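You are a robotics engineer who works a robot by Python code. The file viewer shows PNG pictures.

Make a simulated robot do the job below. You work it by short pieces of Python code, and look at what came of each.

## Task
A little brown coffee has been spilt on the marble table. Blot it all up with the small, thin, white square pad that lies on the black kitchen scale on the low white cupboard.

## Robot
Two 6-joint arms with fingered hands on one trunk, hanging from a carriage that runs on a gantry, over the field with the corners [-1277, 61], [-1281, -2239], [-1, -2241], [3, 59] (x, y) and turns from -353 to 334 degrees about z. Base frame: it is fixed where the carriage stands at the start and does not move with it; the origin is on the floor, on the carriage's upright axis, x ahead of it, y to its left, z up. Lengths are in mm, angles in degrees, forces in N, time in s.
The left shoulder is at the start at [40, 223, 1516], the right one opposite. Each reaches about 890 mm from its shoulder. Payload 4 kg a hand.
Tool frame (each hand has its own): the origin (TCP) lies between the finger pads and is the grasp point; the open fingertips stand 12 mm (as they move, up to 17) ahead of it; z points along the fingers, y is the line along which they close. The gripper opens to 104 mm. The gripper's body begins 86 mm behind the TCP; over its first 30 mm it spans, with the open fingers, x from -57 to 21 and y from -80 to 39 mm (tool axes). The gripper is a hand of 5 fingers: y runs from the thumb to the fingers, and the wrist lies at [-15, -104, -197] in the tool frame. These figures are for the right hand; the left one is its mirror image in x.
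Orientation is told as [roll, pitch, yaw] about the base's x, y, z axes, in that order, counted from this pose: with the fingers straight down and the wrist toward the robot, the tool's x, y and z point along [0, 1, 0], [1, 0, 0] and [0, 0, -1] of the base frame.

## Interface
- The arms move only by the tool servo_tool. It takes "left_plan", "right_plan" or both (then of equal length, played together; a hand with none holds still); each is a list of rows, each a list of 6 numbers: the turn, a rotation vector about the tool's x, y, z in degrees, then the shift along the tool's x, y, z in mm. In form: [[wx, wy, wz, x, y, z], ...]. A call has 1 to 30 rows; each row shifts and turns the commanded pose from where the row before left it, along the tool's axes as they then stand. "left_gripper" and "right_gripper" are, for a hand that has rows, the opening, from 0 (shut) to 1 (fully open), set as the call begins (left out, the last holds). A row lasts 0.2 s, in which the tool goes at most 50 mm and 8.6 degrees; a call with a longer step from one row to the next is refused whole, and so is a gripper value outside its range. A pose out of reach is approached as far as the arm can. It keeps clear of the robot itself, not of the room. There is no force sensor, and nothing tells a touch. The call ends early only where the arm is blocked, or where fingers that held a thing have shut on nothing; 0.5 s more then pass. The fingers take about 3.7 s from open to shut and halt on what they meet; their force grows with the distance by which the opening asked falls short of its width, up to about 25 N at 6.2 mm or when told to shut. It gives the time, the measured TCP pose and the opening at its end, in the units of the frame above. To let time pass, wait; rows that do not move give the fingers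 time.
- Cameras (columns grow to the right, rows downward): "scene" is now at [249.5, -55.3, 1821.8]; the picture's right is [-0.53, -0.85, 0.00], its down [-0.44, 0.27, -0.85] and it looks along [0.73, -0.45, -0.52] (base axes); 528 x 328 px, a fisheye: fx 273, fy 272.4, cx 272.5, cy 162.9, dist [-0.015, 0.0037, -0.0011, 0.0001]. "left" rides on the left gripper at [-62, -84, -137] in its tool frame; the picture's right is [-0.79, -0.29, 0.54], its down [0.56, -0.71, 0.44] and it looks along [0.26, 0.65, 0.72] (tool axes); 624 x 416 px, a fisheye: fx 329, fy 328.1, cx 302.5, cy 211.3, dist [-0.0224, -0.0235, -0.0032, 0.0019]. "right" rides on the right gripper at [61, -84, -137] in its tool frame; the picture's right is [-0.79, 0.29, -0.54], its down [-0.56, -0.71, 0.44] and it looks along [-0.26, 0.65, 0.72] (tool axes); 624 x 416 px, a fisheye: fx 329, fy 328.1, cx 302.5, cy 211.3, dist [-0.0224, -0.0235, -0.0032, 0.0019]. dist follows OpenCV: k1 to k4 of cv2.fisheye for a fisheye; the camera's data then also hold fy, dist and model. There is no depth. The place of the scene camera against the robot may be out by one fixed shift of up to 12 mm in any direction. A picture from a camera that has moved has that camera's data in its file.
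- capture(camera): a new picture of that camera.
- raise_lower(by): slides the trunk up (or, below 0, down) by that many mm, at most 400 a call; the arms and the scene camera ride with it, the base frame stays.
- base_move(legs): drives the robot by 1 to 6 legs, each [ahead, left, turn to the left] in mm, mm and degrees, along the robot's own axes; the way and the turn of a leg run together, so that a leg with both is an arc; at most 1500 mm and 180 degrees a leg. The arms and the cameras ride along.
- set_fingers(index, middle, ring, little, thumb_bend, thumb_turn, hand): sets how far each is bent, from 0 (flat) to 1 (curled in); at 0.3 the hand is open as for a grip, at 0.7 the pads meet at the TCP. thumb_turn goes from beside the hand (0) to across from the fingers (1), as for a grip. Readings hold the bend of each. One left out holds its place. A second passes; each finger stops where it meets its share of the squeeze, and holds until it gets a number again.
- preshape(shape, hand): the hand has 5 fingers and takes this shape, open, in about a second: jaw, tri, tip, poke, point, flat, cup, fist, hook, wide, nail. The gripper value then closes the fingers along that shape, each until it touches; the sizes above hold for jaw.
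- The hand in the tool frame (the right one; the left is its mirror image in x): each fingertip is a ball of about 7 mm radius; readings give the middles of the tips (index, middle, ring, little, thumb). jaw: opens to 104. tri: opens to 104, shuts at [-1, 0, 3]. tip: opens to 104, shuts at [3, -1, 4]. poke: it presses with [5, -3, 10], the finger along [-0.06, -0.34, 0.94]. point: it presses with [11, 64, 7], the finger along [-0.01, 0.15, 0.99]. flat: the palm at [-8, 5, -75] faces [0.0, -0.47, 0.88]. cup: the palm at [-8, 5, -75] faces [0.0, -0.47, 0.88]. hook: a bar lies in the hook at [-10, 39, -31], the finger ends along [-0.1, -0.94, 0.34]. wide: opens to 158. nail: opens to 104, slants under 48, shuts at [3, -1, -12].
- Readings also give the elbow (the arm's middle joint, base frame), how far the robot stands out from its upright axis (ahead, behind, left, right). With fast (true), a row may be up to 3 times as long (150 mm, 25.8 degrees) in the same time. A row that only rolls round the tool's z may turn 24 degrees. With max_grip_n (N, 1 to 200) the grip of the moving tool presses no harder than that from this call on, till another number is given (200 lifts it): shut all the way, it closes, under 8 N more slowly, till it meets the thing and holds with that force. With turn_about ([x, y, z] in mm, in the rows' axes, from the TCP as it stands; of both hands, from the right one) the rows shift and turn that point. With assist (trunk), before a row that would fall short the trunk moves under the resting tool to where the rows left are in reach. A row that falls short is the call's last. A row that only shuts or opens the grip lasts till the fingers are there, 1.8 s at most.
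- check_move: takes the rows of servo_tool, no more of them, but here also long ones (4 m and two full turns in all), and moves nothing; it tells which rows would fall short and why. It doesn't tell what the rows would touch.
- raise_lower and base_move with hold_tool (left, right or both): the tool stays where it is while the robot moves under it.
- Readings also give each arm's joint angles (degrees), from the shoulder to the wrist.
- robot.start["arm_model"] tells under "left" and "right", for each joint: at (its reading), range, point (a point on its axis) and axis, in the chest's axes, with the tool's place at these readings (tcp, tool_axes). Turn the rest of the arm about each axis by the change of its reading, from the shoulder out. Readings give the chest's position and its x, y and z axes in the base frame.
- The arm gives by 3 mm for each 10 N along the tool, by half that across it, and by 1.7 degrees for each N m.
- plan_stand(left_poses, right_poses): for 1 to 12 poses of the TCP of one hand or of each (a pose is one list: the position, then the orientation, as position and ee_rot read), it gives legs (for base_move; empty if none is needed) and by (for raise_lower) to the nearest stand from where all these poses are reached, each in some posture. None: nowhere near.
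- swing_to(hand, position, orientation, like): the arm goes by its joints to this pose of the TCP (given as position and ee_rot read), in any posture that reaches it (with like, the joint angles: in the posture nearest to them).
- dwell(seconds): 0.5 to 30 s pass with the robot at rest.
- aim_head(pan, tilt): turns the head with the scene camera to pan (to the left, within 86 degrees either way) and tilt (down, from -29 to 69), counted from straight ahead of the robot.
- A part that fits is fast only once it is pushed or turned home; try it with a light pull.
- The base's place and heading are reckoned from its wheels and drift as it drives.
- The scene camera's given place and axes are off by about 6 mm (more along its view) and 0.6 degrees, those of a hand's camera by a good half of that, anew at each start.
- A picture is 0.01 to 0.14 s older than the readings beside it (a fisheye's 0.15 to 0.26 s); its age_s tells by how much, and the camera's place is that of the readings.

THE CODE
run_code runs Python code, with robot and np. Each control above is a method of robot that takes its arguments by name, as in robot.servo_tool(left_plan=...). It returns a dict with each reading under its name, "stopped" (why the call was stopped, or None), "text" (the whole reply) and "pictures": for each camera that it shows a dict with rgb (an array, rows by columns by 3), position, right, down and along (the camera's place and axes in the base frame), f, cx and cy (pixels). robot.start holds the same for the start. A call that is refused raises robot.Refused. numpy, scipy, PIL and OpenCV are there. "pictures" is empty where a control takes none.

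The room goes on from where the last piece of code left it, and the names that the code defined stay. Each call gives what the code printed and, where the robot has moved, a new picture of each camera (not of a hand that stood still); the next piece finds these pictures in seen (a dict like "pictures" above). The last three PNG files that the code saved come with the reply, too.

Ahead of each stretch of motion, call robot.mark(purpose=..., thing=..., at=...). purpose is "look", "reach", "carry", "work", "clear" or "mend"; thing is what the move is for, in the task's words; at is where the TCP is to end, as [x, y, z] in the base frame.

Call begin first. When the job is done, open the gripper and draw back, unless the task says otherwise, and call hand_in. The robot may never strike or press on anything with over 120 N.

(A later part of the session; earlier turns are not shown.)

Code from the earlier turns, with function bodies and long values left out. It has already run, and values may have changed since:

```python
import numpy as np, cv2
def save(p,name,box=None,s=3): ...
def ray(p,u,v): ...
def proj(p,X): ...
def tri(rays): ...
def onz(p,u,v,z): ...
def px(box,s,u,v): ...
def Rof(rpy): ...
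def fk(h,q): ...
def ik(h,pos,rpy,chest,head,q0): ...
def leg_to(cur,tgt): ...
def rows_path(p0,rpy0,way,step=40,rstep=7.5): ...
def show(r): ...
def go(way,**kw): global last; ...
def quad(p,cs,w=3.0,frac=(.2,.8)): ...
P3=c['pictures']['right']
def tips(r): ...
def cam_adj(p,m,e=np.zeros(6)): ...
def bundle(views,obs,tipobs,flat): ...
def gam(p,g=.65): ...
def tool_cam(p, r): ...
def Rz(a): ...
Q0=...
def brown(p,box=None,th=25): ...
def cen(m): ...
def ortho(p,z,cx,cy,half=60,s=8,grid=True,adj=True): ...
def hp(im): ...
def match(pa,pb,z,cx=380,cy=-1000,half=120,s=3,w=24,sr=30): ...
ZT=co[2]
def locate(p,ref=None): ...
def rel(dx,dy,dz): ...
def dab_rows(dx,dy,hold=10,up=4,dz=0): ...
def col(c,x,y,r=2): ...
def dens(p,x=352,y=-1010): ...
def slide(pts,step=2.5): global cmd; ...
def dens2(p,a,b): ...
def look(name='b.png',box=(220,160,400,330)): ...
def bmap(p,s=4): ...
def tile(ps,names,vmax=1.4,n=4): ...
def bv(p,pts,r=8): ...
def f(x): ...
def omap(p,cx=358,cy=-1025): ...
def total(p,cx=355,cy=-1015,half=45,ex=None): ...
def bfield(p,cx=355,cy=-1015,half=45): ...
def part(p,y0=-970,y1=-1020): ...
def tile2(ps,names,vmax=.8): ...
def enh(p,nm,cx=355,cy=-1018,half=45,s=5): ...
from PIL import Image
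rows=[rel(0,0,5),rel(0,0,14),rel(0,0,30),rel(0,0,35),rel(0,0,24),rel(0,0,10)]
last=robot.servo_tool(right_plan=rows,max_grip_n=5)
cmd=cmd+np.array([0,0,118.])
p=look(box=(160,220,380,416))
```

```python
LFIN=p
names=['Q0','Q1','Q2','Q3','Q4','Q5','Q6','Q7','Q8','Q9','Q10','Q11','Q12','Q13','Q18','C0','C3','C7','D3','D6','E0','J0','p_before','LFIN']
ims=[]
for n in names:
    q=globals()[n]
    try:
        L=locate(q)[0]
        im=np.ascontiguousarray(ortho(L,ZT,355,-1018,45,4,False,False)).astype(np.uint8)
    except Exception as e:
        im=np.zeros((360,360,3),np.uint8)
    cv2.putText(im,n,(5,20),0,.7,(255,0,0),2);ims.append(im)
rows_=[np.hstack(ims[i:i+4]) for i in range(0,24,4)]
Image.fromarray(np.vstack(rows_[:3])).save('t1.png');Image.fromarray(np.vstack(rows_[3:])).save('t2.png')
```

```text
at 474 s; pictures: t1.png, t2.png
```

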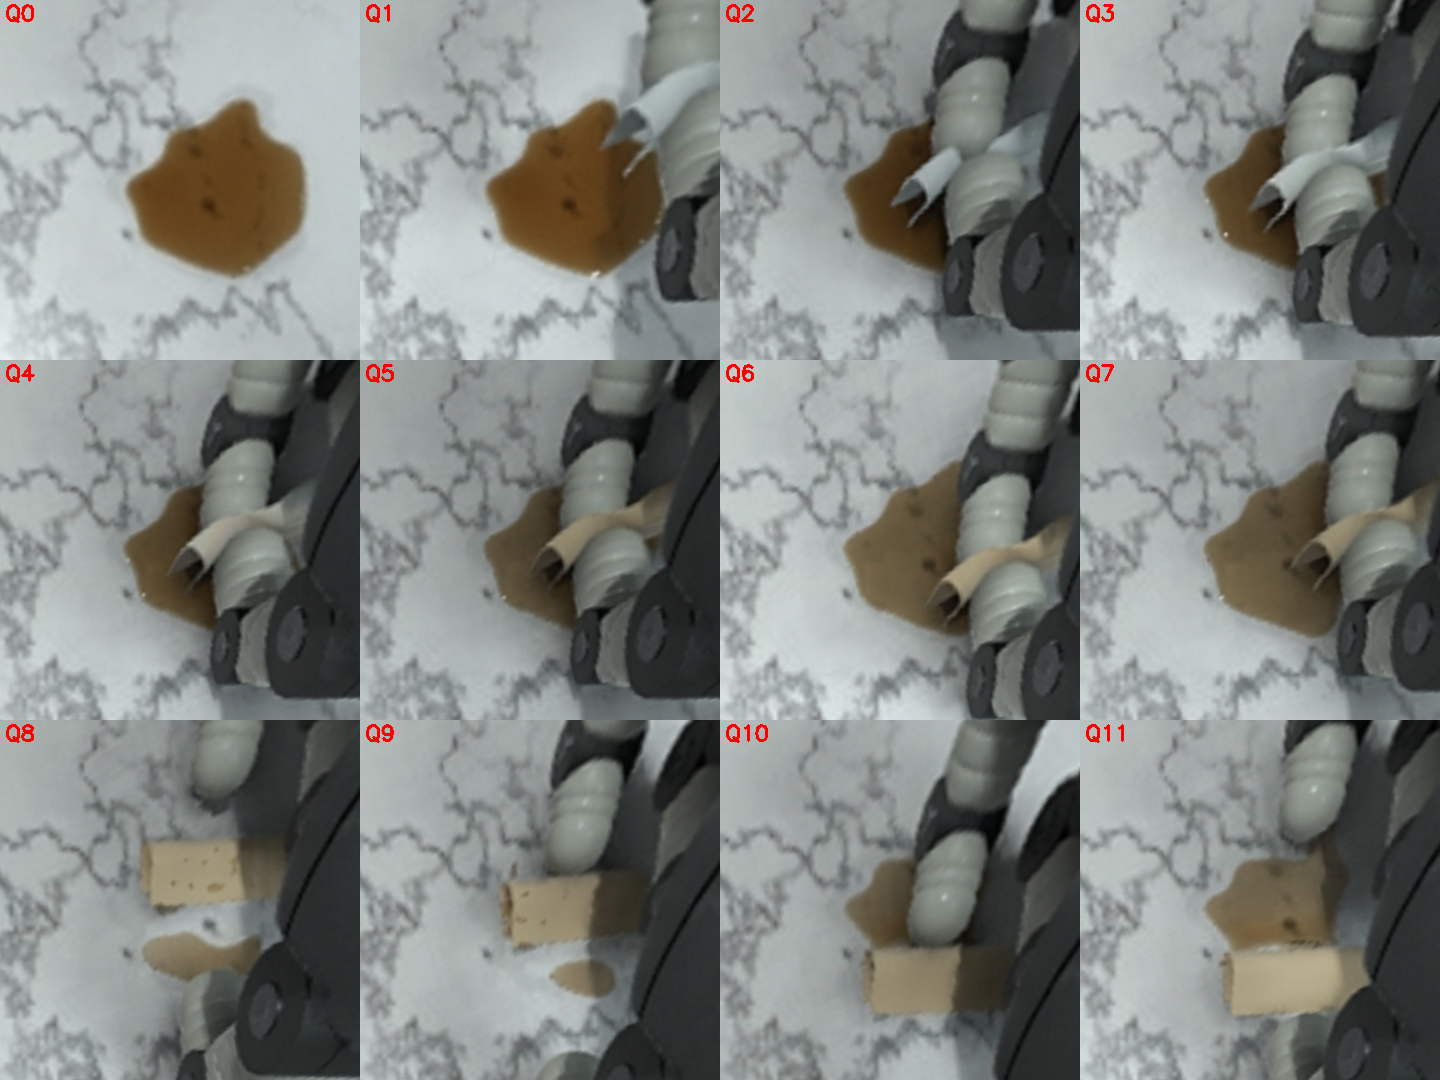

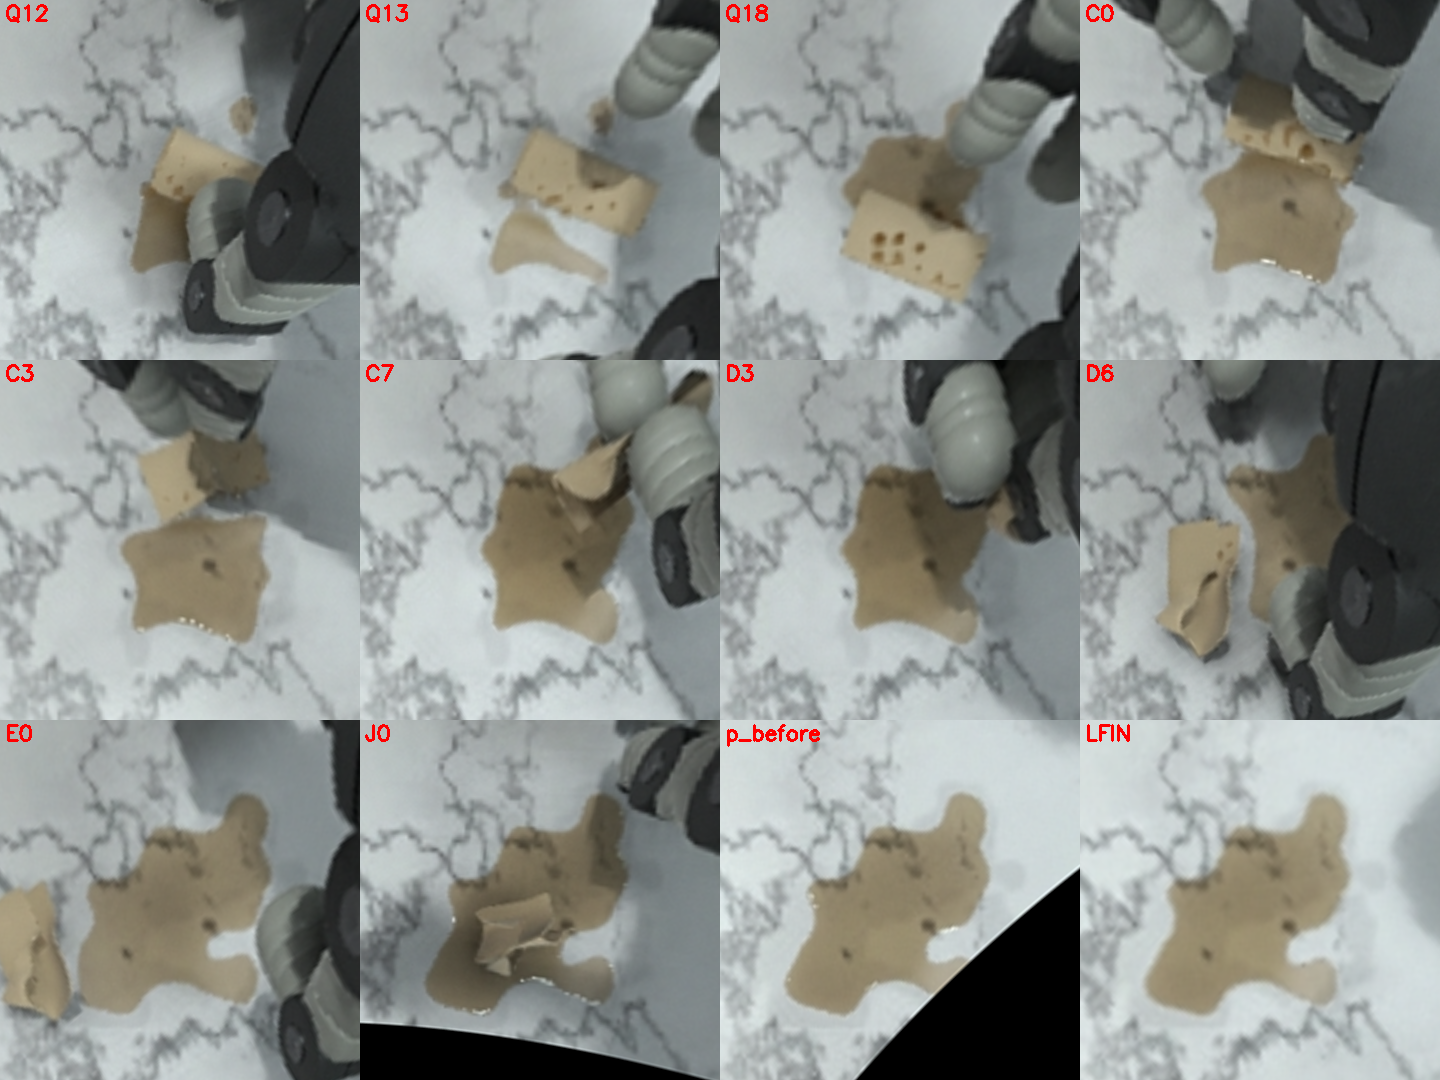

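```python
def depth(q):
    L=locate(q)[0]
    im=cv2.GaussianBlur(ortho(L,ZT,355,-1018,45,4,False,False).astype(np.float32),(0,0),1.5)+1
    return im
pts={'Q0':(160,200),'Q1':(160,200),'Q2':(150,200),'Q3':(150,200),'Q4':(150,200),'Q5':(150,200),'Q6':(165,205),'Q7':(165,205),'Q8':(180,235),'Q9':(225,258),'Q10':(160,190),'Q11':(170,185),'Q12':(160,240),'Q13':(165,240),'Q18':(175,170),'C0':(170,220),'C3':(170,220),'C7':(165,215),'D3':(165,215),'E0':(165,205),'p_before':(165,205),'LFIN':(165,205)}
ref=depth(Q0)
for n,(x,y) in pts.items():
    im=depth(globals()[n])
    f=im[y-8:y+8,x-8:x+8].reshape(-1,3).mean(0)
    bg=im[40:70,110:150].reshape(-1,3).mean(0) if n not in('C0','C3') else im[290:310,70:110].reshape(-1,3).mean(0)
    r=f/bg
    print(n,f.round(),bg.round(),'ratio',r.round(3),'lnR/B %.3f lnR/G %.3f'%(np.log(r[0]/r[2]),np.log(r[0]/r[1])))
```

```text
Q0 [101.  66.  27.] [179. 186. 187.] ratio [0.6 0.4 0.1] lnR/B 1.340 lnR/G 0.459
Q1 [98. 63. 26.] [163. 169. 168.] ratio [0.6 0.4 0.2] lnR/B 1.373 lnR/G 0.468
Q2 [77. 55. 27.] [146. 151. 151.] ratio [0.5 0.4 0.2] lnR/B 1.075 lnR/G 0.371
Q3 [89. 69. 39.] [163. 168. 168.] ratio [0.5 0.4 0.2] lnR/B 0.847 lnR/G 0.296
Q4 [89. 73. 47.] [153. 158. 158.] ratio [0.6 0.5 0.3] lnR/B 0.665 lnR/G 0.229
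Q5 [87. 75. 55.] [141. 146. 145.] ratio [0.6 0.5 0.4] lnR/B 0.497 lnR/G 0.174
Q6 [108.  93.  67.] [172. 178. 177.] ratio [0.6 0.5 0.4] lnR/B 0.511 lnR/G 0.176
Q7 [105.  91.  66.] [157. 162. 162.] ratio [0.7 0.6 0.4] lnR/B 0.490 lnR/G 0.171
Q8 [129. 119.  94.] [145. 150. 149.] ratio [0.9 0.8 0.6] lnR/B 0.347 lnR/G 0.114
Q9 [119. 109.  88.] [156. 161. 160.] ratio [0.8 0.7 0.5] lnR/B 0.338 lnR/G 0.120
Q10 [91. 80. 61.] [154. 159. 159.] ratio [0.6 0.5 0.4] lnR/B 0.429 lnR/G 0.153
Q11 [114. 101.  77.] [160. 165. 165.] ratio [0.7 0.6 0.5] lnR/B 0.420 lnR/G 0.147
Q12 [110. 101.  81.] [157. 163. 162.] ratio [0.7 0.6 0.5] lnR/B 0.330 lnR/G 0.118
Q13 [167. 158. 134.] [164. 169. 168.] ratio [1.  0.9 0.8] lnR/B 0.245 lnR/G 0.083
Q18 [116. 106.  85.] [157. 162. 162.] ratio [0.7 0.7 0.5] lnR/B 0.344 lnR/G 0.125
C0 [146. 134. 107.] [194. 201. 200.] ratio [0.8 0.7 0.5] lnR/B 0.338 lnR/G 0.119
C3 [144. 132. 105.] [198. 205. 205.] ratio [0.7 0.6 0.5] lnR/B 0.355 lnR/G 0.127
C7 [140. 125.  95.] [169. 175. 175.] ratio [0.8 0.7 0.5] lnR/B 0.423 lnR/G 0.145
D3 [135. 121.  92.] [160. 166. 166.] ratio [0.8 0.7 0.6] lnR/B 0.422 lnR/G 0.141
E0 [128. 118.  96.] [166. 172. 172.] ratio [0.8 0.7 0.6] lnR/B 0.329 lnR/G 0.121
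p_before [149. 137. 108.] [196. 204. 205.] ratio [0.8 0.7 0.5] lnR/B 0.359 lnR/G 0.120
LFIN [152. 140. 110.] [200. 208. 209.] ratio [0.8 0.7 0.5] lnR/B 0.371 lnR/G 0.124
at 474 s; pictures: none, as the robot has not moved
```

```python
np.set_printoptions(precision=3,suppress=True)
pp={'Q1':(290,100),'Q2':(210,175),'Q3':(215,175),'Q4':(210,175),'Q5':(215,180),'Q6':(250,205),'Q7':(255,170),'Q8':(165,140),'Q9':(200,195),'Q10':(180,265),'Q11':(190,265),'Q12':(185,155),'Q13':(190,165),'Q18':(160,215),'C0':(170,135),'C3':(165,115),'C7':(240,120),'D6':(110,195),'E0':(20,215),'J0':(160,195)}
for n,(x,y) in pp.items():
    im=depth(globals()[n])
    f=im[y-5:y+5,x-5:x+5].reshape(-1,3).mean(0)
    bg=im[40:70,110:150].reshape(-1,3).mean(0) if n not in('C0','C3','D6') else im[300:320,60:100].reshape(-1,3).mean(0)
    r=f/bg
    print(n,f.round(),'ratio',r.round(3),'lnR/B %.3f lnR/G %.3f'%(np.log(r[0]/r[2]),np.log(r[0]/r[1])))
np.set_printoptions(precision=1,suppress=True)
```

```text
Q1 [171. 183. 182.] ratio [1.05  1.083 1.079] lnR/B -0.027 lnR/G -0.031
Q2 [158. 169. 169.] ratio [1.084 1.122 1.123] lnR/B -0.035 lnR/G -0.034
Q3 [171. 183. 178.] ratio [1.054 1.092 1.06 ] lnR/B -0.006 lnR/G -0.036
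Q4 [165. 165. 151.] ratio [1.081 1.046 0.961] lnR/B 0.118 lnR/G 0.033
Q5 [141. 132. 108.] ratio [1.001 0.907 0.743] lnR/B 0.298 lnR/G 0.099
Q6 [166. 156. 128.] ratio [0.965 0.876 0.723] lnR/B 0.288 lnR/G 0.097
Q7 [148. 140. 115.] ratio [0.944 0.862 0.713] lnR/B 0.280 lnR/G 0.091
Q8 [161. 151. 123.] ratio [1.113 1.011 0.822] lnR/B 0.303 lnR/G 0.096
Q9 [149. 138. 111.] ratio [0.958 0.86  0.691] lnR/B 0.327 lnR/G 0.108
Q10 [146. 136. 109.] ratio [0.948 0.853 0.688] lnR/B 0.320 lnR/G 0.105
Q11 [178. 167. 137.] ratio [1.109 1.012 0.831] lnR/B 0.289 lnR/G 0.092
Q12 [175. 162. 132.] ratio [1.108 0.998 0.814] lnR/B 0.308 lnR/G 0.105
Q13 [163. 153. 123.] ratio [0.996 0.904 0.732] lnR/B 0.308 lnR/G 0.097
Q18 [168. 157. 130.] ratio [1.072 0.969 0.802] lnR/B 0.291 lnR/G 0.101
C0 [154. 140. 110.] ratio [0.838 0.734 0.579] lnR/B 0.370 lnR/G 0.133
C3 [173. 161. 131.] ratio [0.919 0.824 0.669] lnR/B 0.318 lnR/G 0.110
C7 [152. 139. 112.] ratio [0.894 0.797 0.641] lnR/B 0.333 lnR/G 0.115
D6 [160. 149. 119.] ratio [0.927 0.83  0.665] lnR/B 0.333 lnR/G 0.111
E0 [171. 159. 129.] ratio [1.031 0.922 0.752] lnR/B 0.315 lnR/G 0.111
J0 [126. 115.  93.] ratio [0.751 0.659 0.532] lnR/B 0.345 lnR/G 0.131
at 474 s; pictures: none, as the robot has not moved
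```

```python
robot.mark(purpose='carry',thing='small white square pad, back to the black kitchen scale',at=[805,-422,829])
last=robot.base_move(legs=[leg_to(last['robot x, y, heading'],(-4,-322,49.7))])
show(last)
way=[([700,-392,878],[0,0,10],45),([785,-418,862],[0,0,0],35),([803,-421,846],[0,0,-2],14)]
rows=rows_path(last['right_position'],last['right_ee_rot'],way)
print(len(rows));print(robot.check_move(right_plan=rows+[[0,0,0,0,0,18]])['text'][:600])
```

```text
stopped None
  time_s 477.8
  left_position [454.7, 100.3, 836.2]
  right_position [538.8, -315.0, 879.9]
  right_ee_rot [0.0, -0.2, 34.9]
  right_grip_width 0.1
  right_shape tri
  right_bend [0.69, 0.71, 1.0, 1.0, 0.7, 1.0]
  right_fingertips [[5.9, 4.9, 4.3], [-9.6, -0.3, 4.2], [-27.4, -4.5, -64.2], [-43.1, -7.8, -68.3], [-1.2, -6.3, 3.7]]
  right_joint angles [-25.0, 26.1, 0.0, 112.4, 5.2, -52.2, 31.3]
  right_elbow [243.2, -618.3, 1109.3]
  robot x, y, heading [-1.6, -323.7, 49.8]
  chest position [-2.0, -323.7, 1401.8]
9
every row is in reach
right fingertips at the last pose, as now bent (base frame): [[809.0, -415.0, 823.0], [803.0, -431.0, 824.0], [797.0, -448.0, 892.0], [794.0, -463.0, 897.0], [796.0, -421.0, 824.0]]
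at 478 s; pictures: scene, right, left
```

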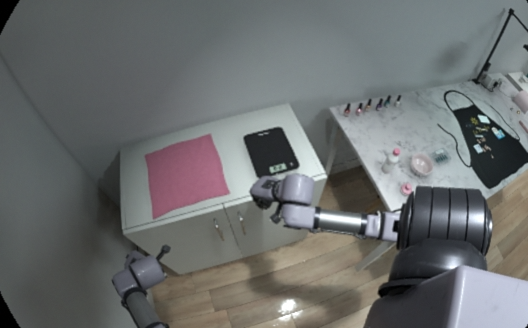

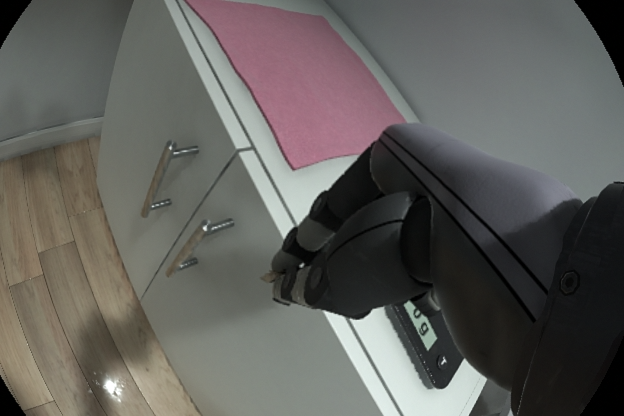

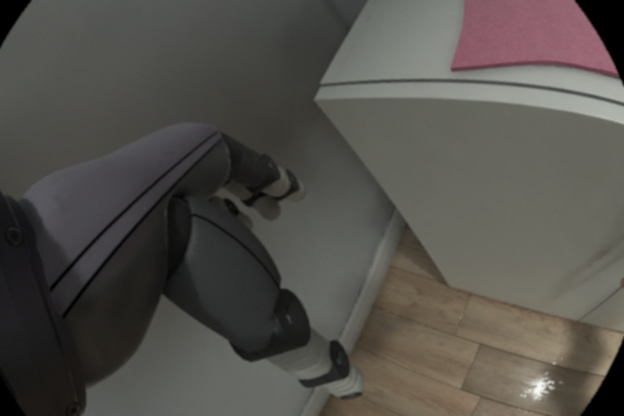

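```python
robot.mark(purpose='carry',thing='small white square pad, onto the black kitchen scale',at=[803,-421,830])
last=robot.servo_tool(right_plan=rows+[[0,0,0,0,0,8]])
show(last);print(tips(last).round(1))
Rt=Rof([0,0,-2]);cmd=np.array([803,-421,838.])
p=look(box=(180,180,400,380))
```

```text
stopped None
  time_s 480.2
  left_position [454.9, 100.4, 836.3]
  right_position [802.4, -420.6, 839.2]
  right_ee_rot [0.1, -0.3, -1.7]
  right_grip_width 0.1
  right_shape tri
  right_bend [0.69, 0.71, 1.0, 1.0, 0.7, 1.0]
  right_fingertips [[5.9, 4.9, 4.3], [-9.6, -0.3, 4.2], [-27.4, -4.5, -64.2], [-43.1, -7.8, -68.3], [0.4, -7.1, 3.9]]
  right_joint angles [11.8, 35.4, 0.0, 51.8, 10.0, -40.2, 45.2]
  right_elbow [405.6, -501.9, 1129.9]
  robot x, y, heading [-1.5, -323.5, 49.8]
  chest position [-1.9, -323.5, 1401.8]
[[ 807.5 -414.8  834.9]
 [ 801.8 -430.2  835. ]
 [ 796.8 -448.   903.3]
 [ 793.  -463.6  907.4]
 [ 795.3 -420.   835.3]]
at 480 s; pictures: scene, right, b.png
```

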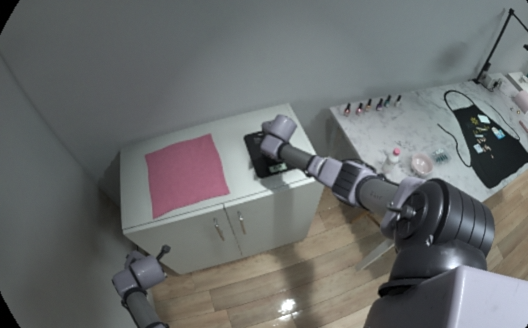

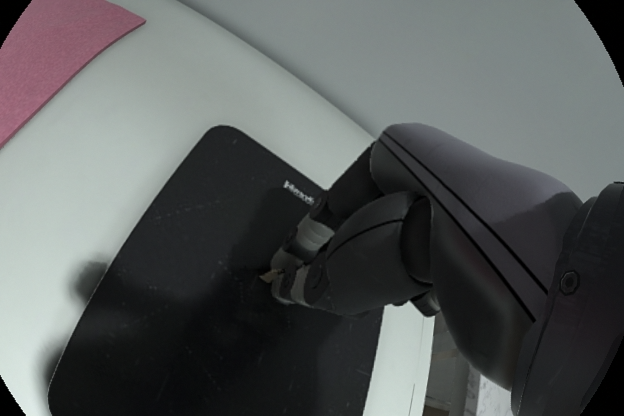

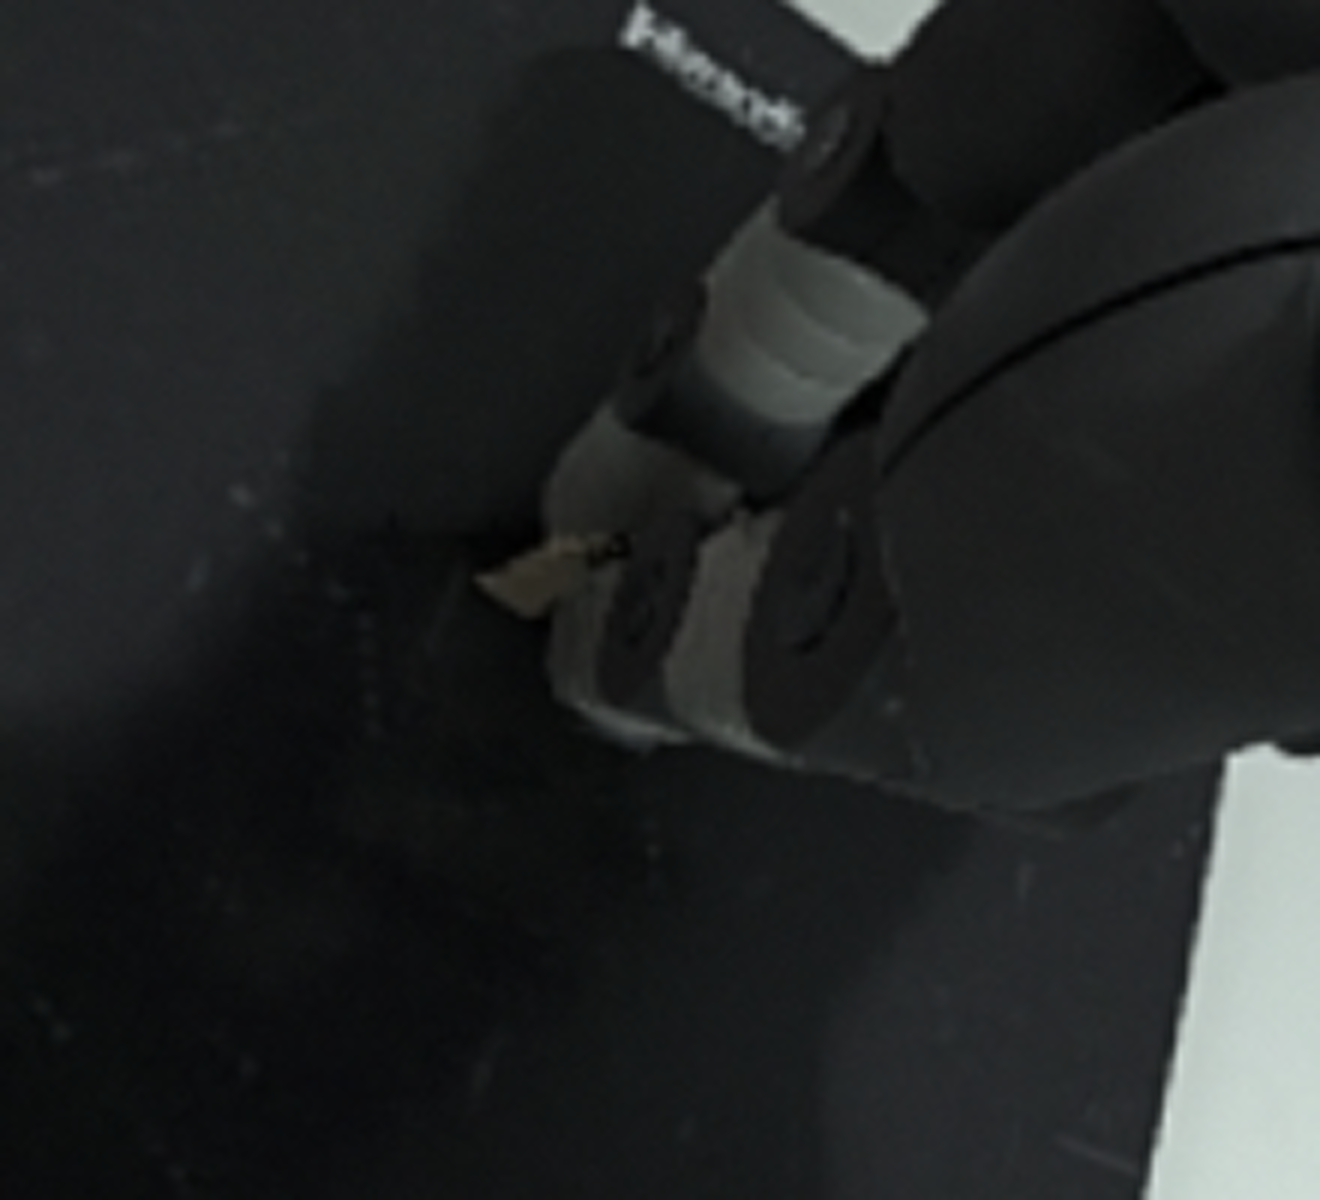

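```python
last=robot.servo_tool(right_plan=[rel(0,0,-5),rel(0,0,-3.5)])
print(last['right_position'],last['stopped'])
robot.mark(purpose='clear',thing='small white square pad',at=[770,-420,900])
last=robot.servo_tool(right_plan=[[0]*6],right_gripper=0.4)
print(last['right_position'],last['right_grip_width'],last['stopped'])
last=robot.servo_tool(right_plan=[rel(0,0,8),rel(0,0,18),rel(-10,0,25),rel(-23,0,19)],right_gripper=1.0)
show(last)
p=look(box=(130,220,400,416))
```

```text
[801.8, -420.6, 830.5] None
[802.7, -420.6, 830.8] 42.6 None
stopped None
  time_s 483.9
  left_position [454.7, 100.6, 836.3]
  right_position [770.6, -420.7, 898.4]
  right_ee_rot [0.1, -0.1, -1.8]
  right_grip_width 97.0
  right_shape tri
  right_bend [0.3, 0.3, 0.95, 0.96, 0.35, 0.98]
  right_fingertips [[11.3, 58.3, 3.0], [-10.4, 59.2, 3.7], [-25.0, -6.6, -55.8], [-41.4, -10.4, -62.1], [0.1, -59.1, 0.6]]
  right_joint angles [-2.5, 42.7, 0.0, 77.3, 13.2, -53.4, 55.9]
  right_elbow [386.1, -572.1, 1149.1]
  robot x, y, heading [-1.5, -323.5, 49.8]
  chest position [-1.9, -323.5, 1401.8]
at 484 s; pictures: scene, right, b.png
```

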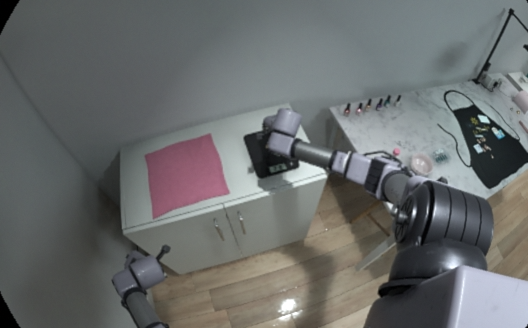

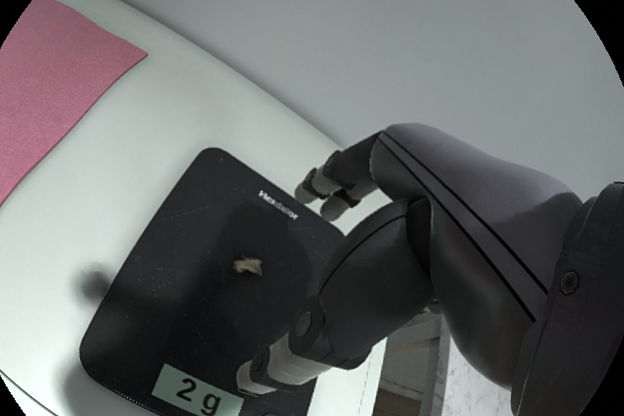

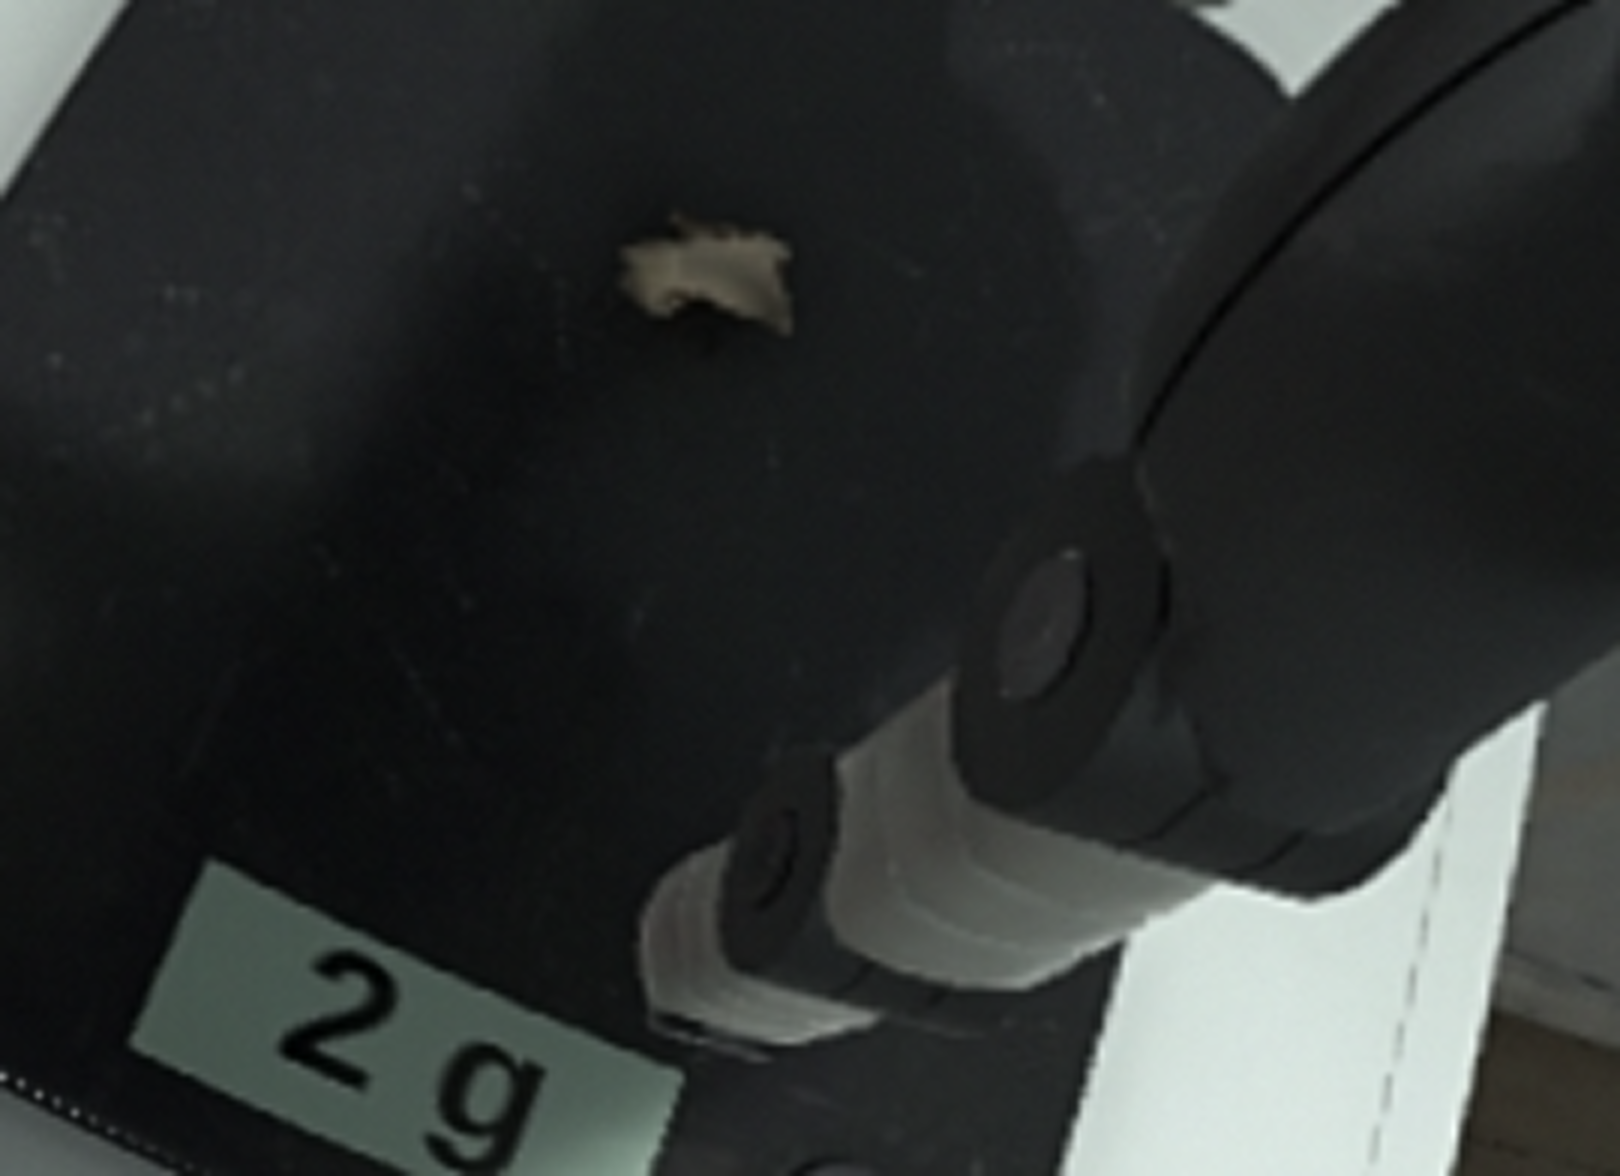

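```python
robot.mark(purpose='clear',thing='small white square pad',at=[640,-400,930])
last=robot.servo_tool(right_plan=[rel(-25,4,12),rel(-42,6,10),rel(-42,6,7),rel(-21,4,3)])
show(last)
s=robot.capture(camera='scene')['pictures']['scene']
p=robot.capture(camera='right')['pictures']['right']
Image.fromarray(s['rgb']).resize((1584,984),Image.LANCZOS).save('s.png')
Image.fromarray(np.hstack([P3['rgb'],p['rgb']])).save('cmp.png')
```

```text
stopped None
  time_s 485.3
  left_position [454.6, 100.6, 836.2]
  right_position [640.5, -401.7, 932.6]
  right_ee_rot [0.1, -0.1, -1.8]
  right_grip_width 103.5
  right_shape tri
  right_bend [0.3, 0.3, 0.95, 0.96, 0.33, 0.98]
  right_fingertips [[11.3, 58.3, 3.0], [-10.4, 59.2, 3.7], [-25.0, -6.6, -55.8], [-41.4, -10.4, -62.1], [-0.4, -59.7, 2.5]]
  right_joint angles [-25.5, 46.7, 0.0, 109.3, 5.1, -66.1, 77.5]
  right_elbow [336.0, -656.9, 1176.6]
  robot x, y, heading [-1.5, -323.4, 49.8]
  chest position [-2.0, -323.5, 1401.8]
at 485 s; pictures: scene, right, s.png, cmp.png
```

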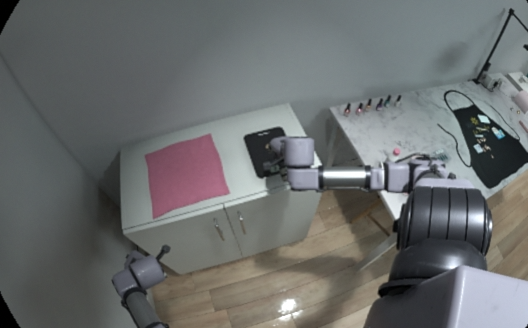

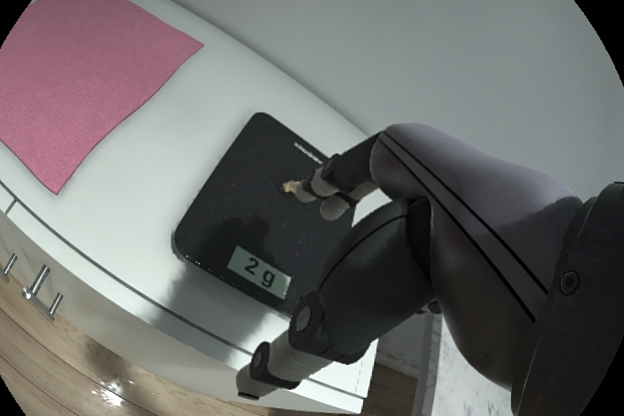

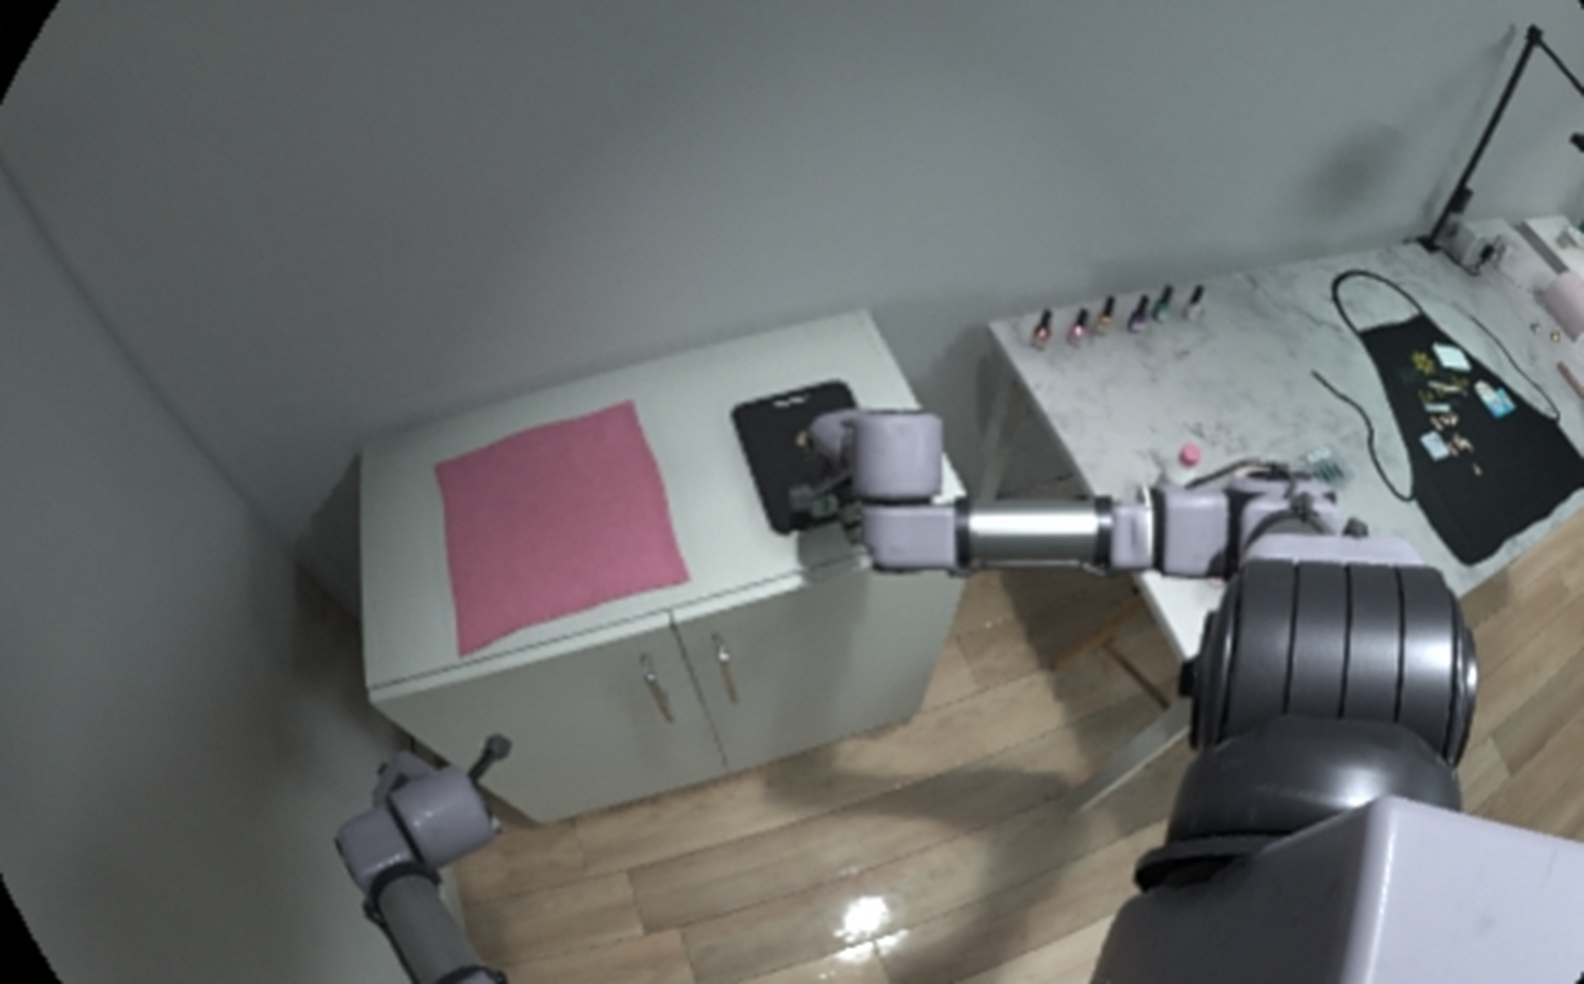

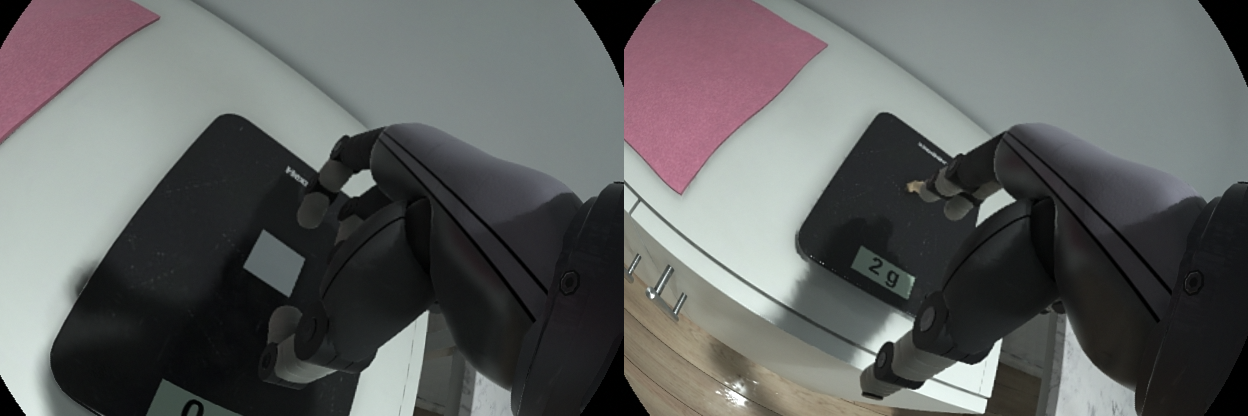

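Request:
hand_in()

```text
Handed in.
```

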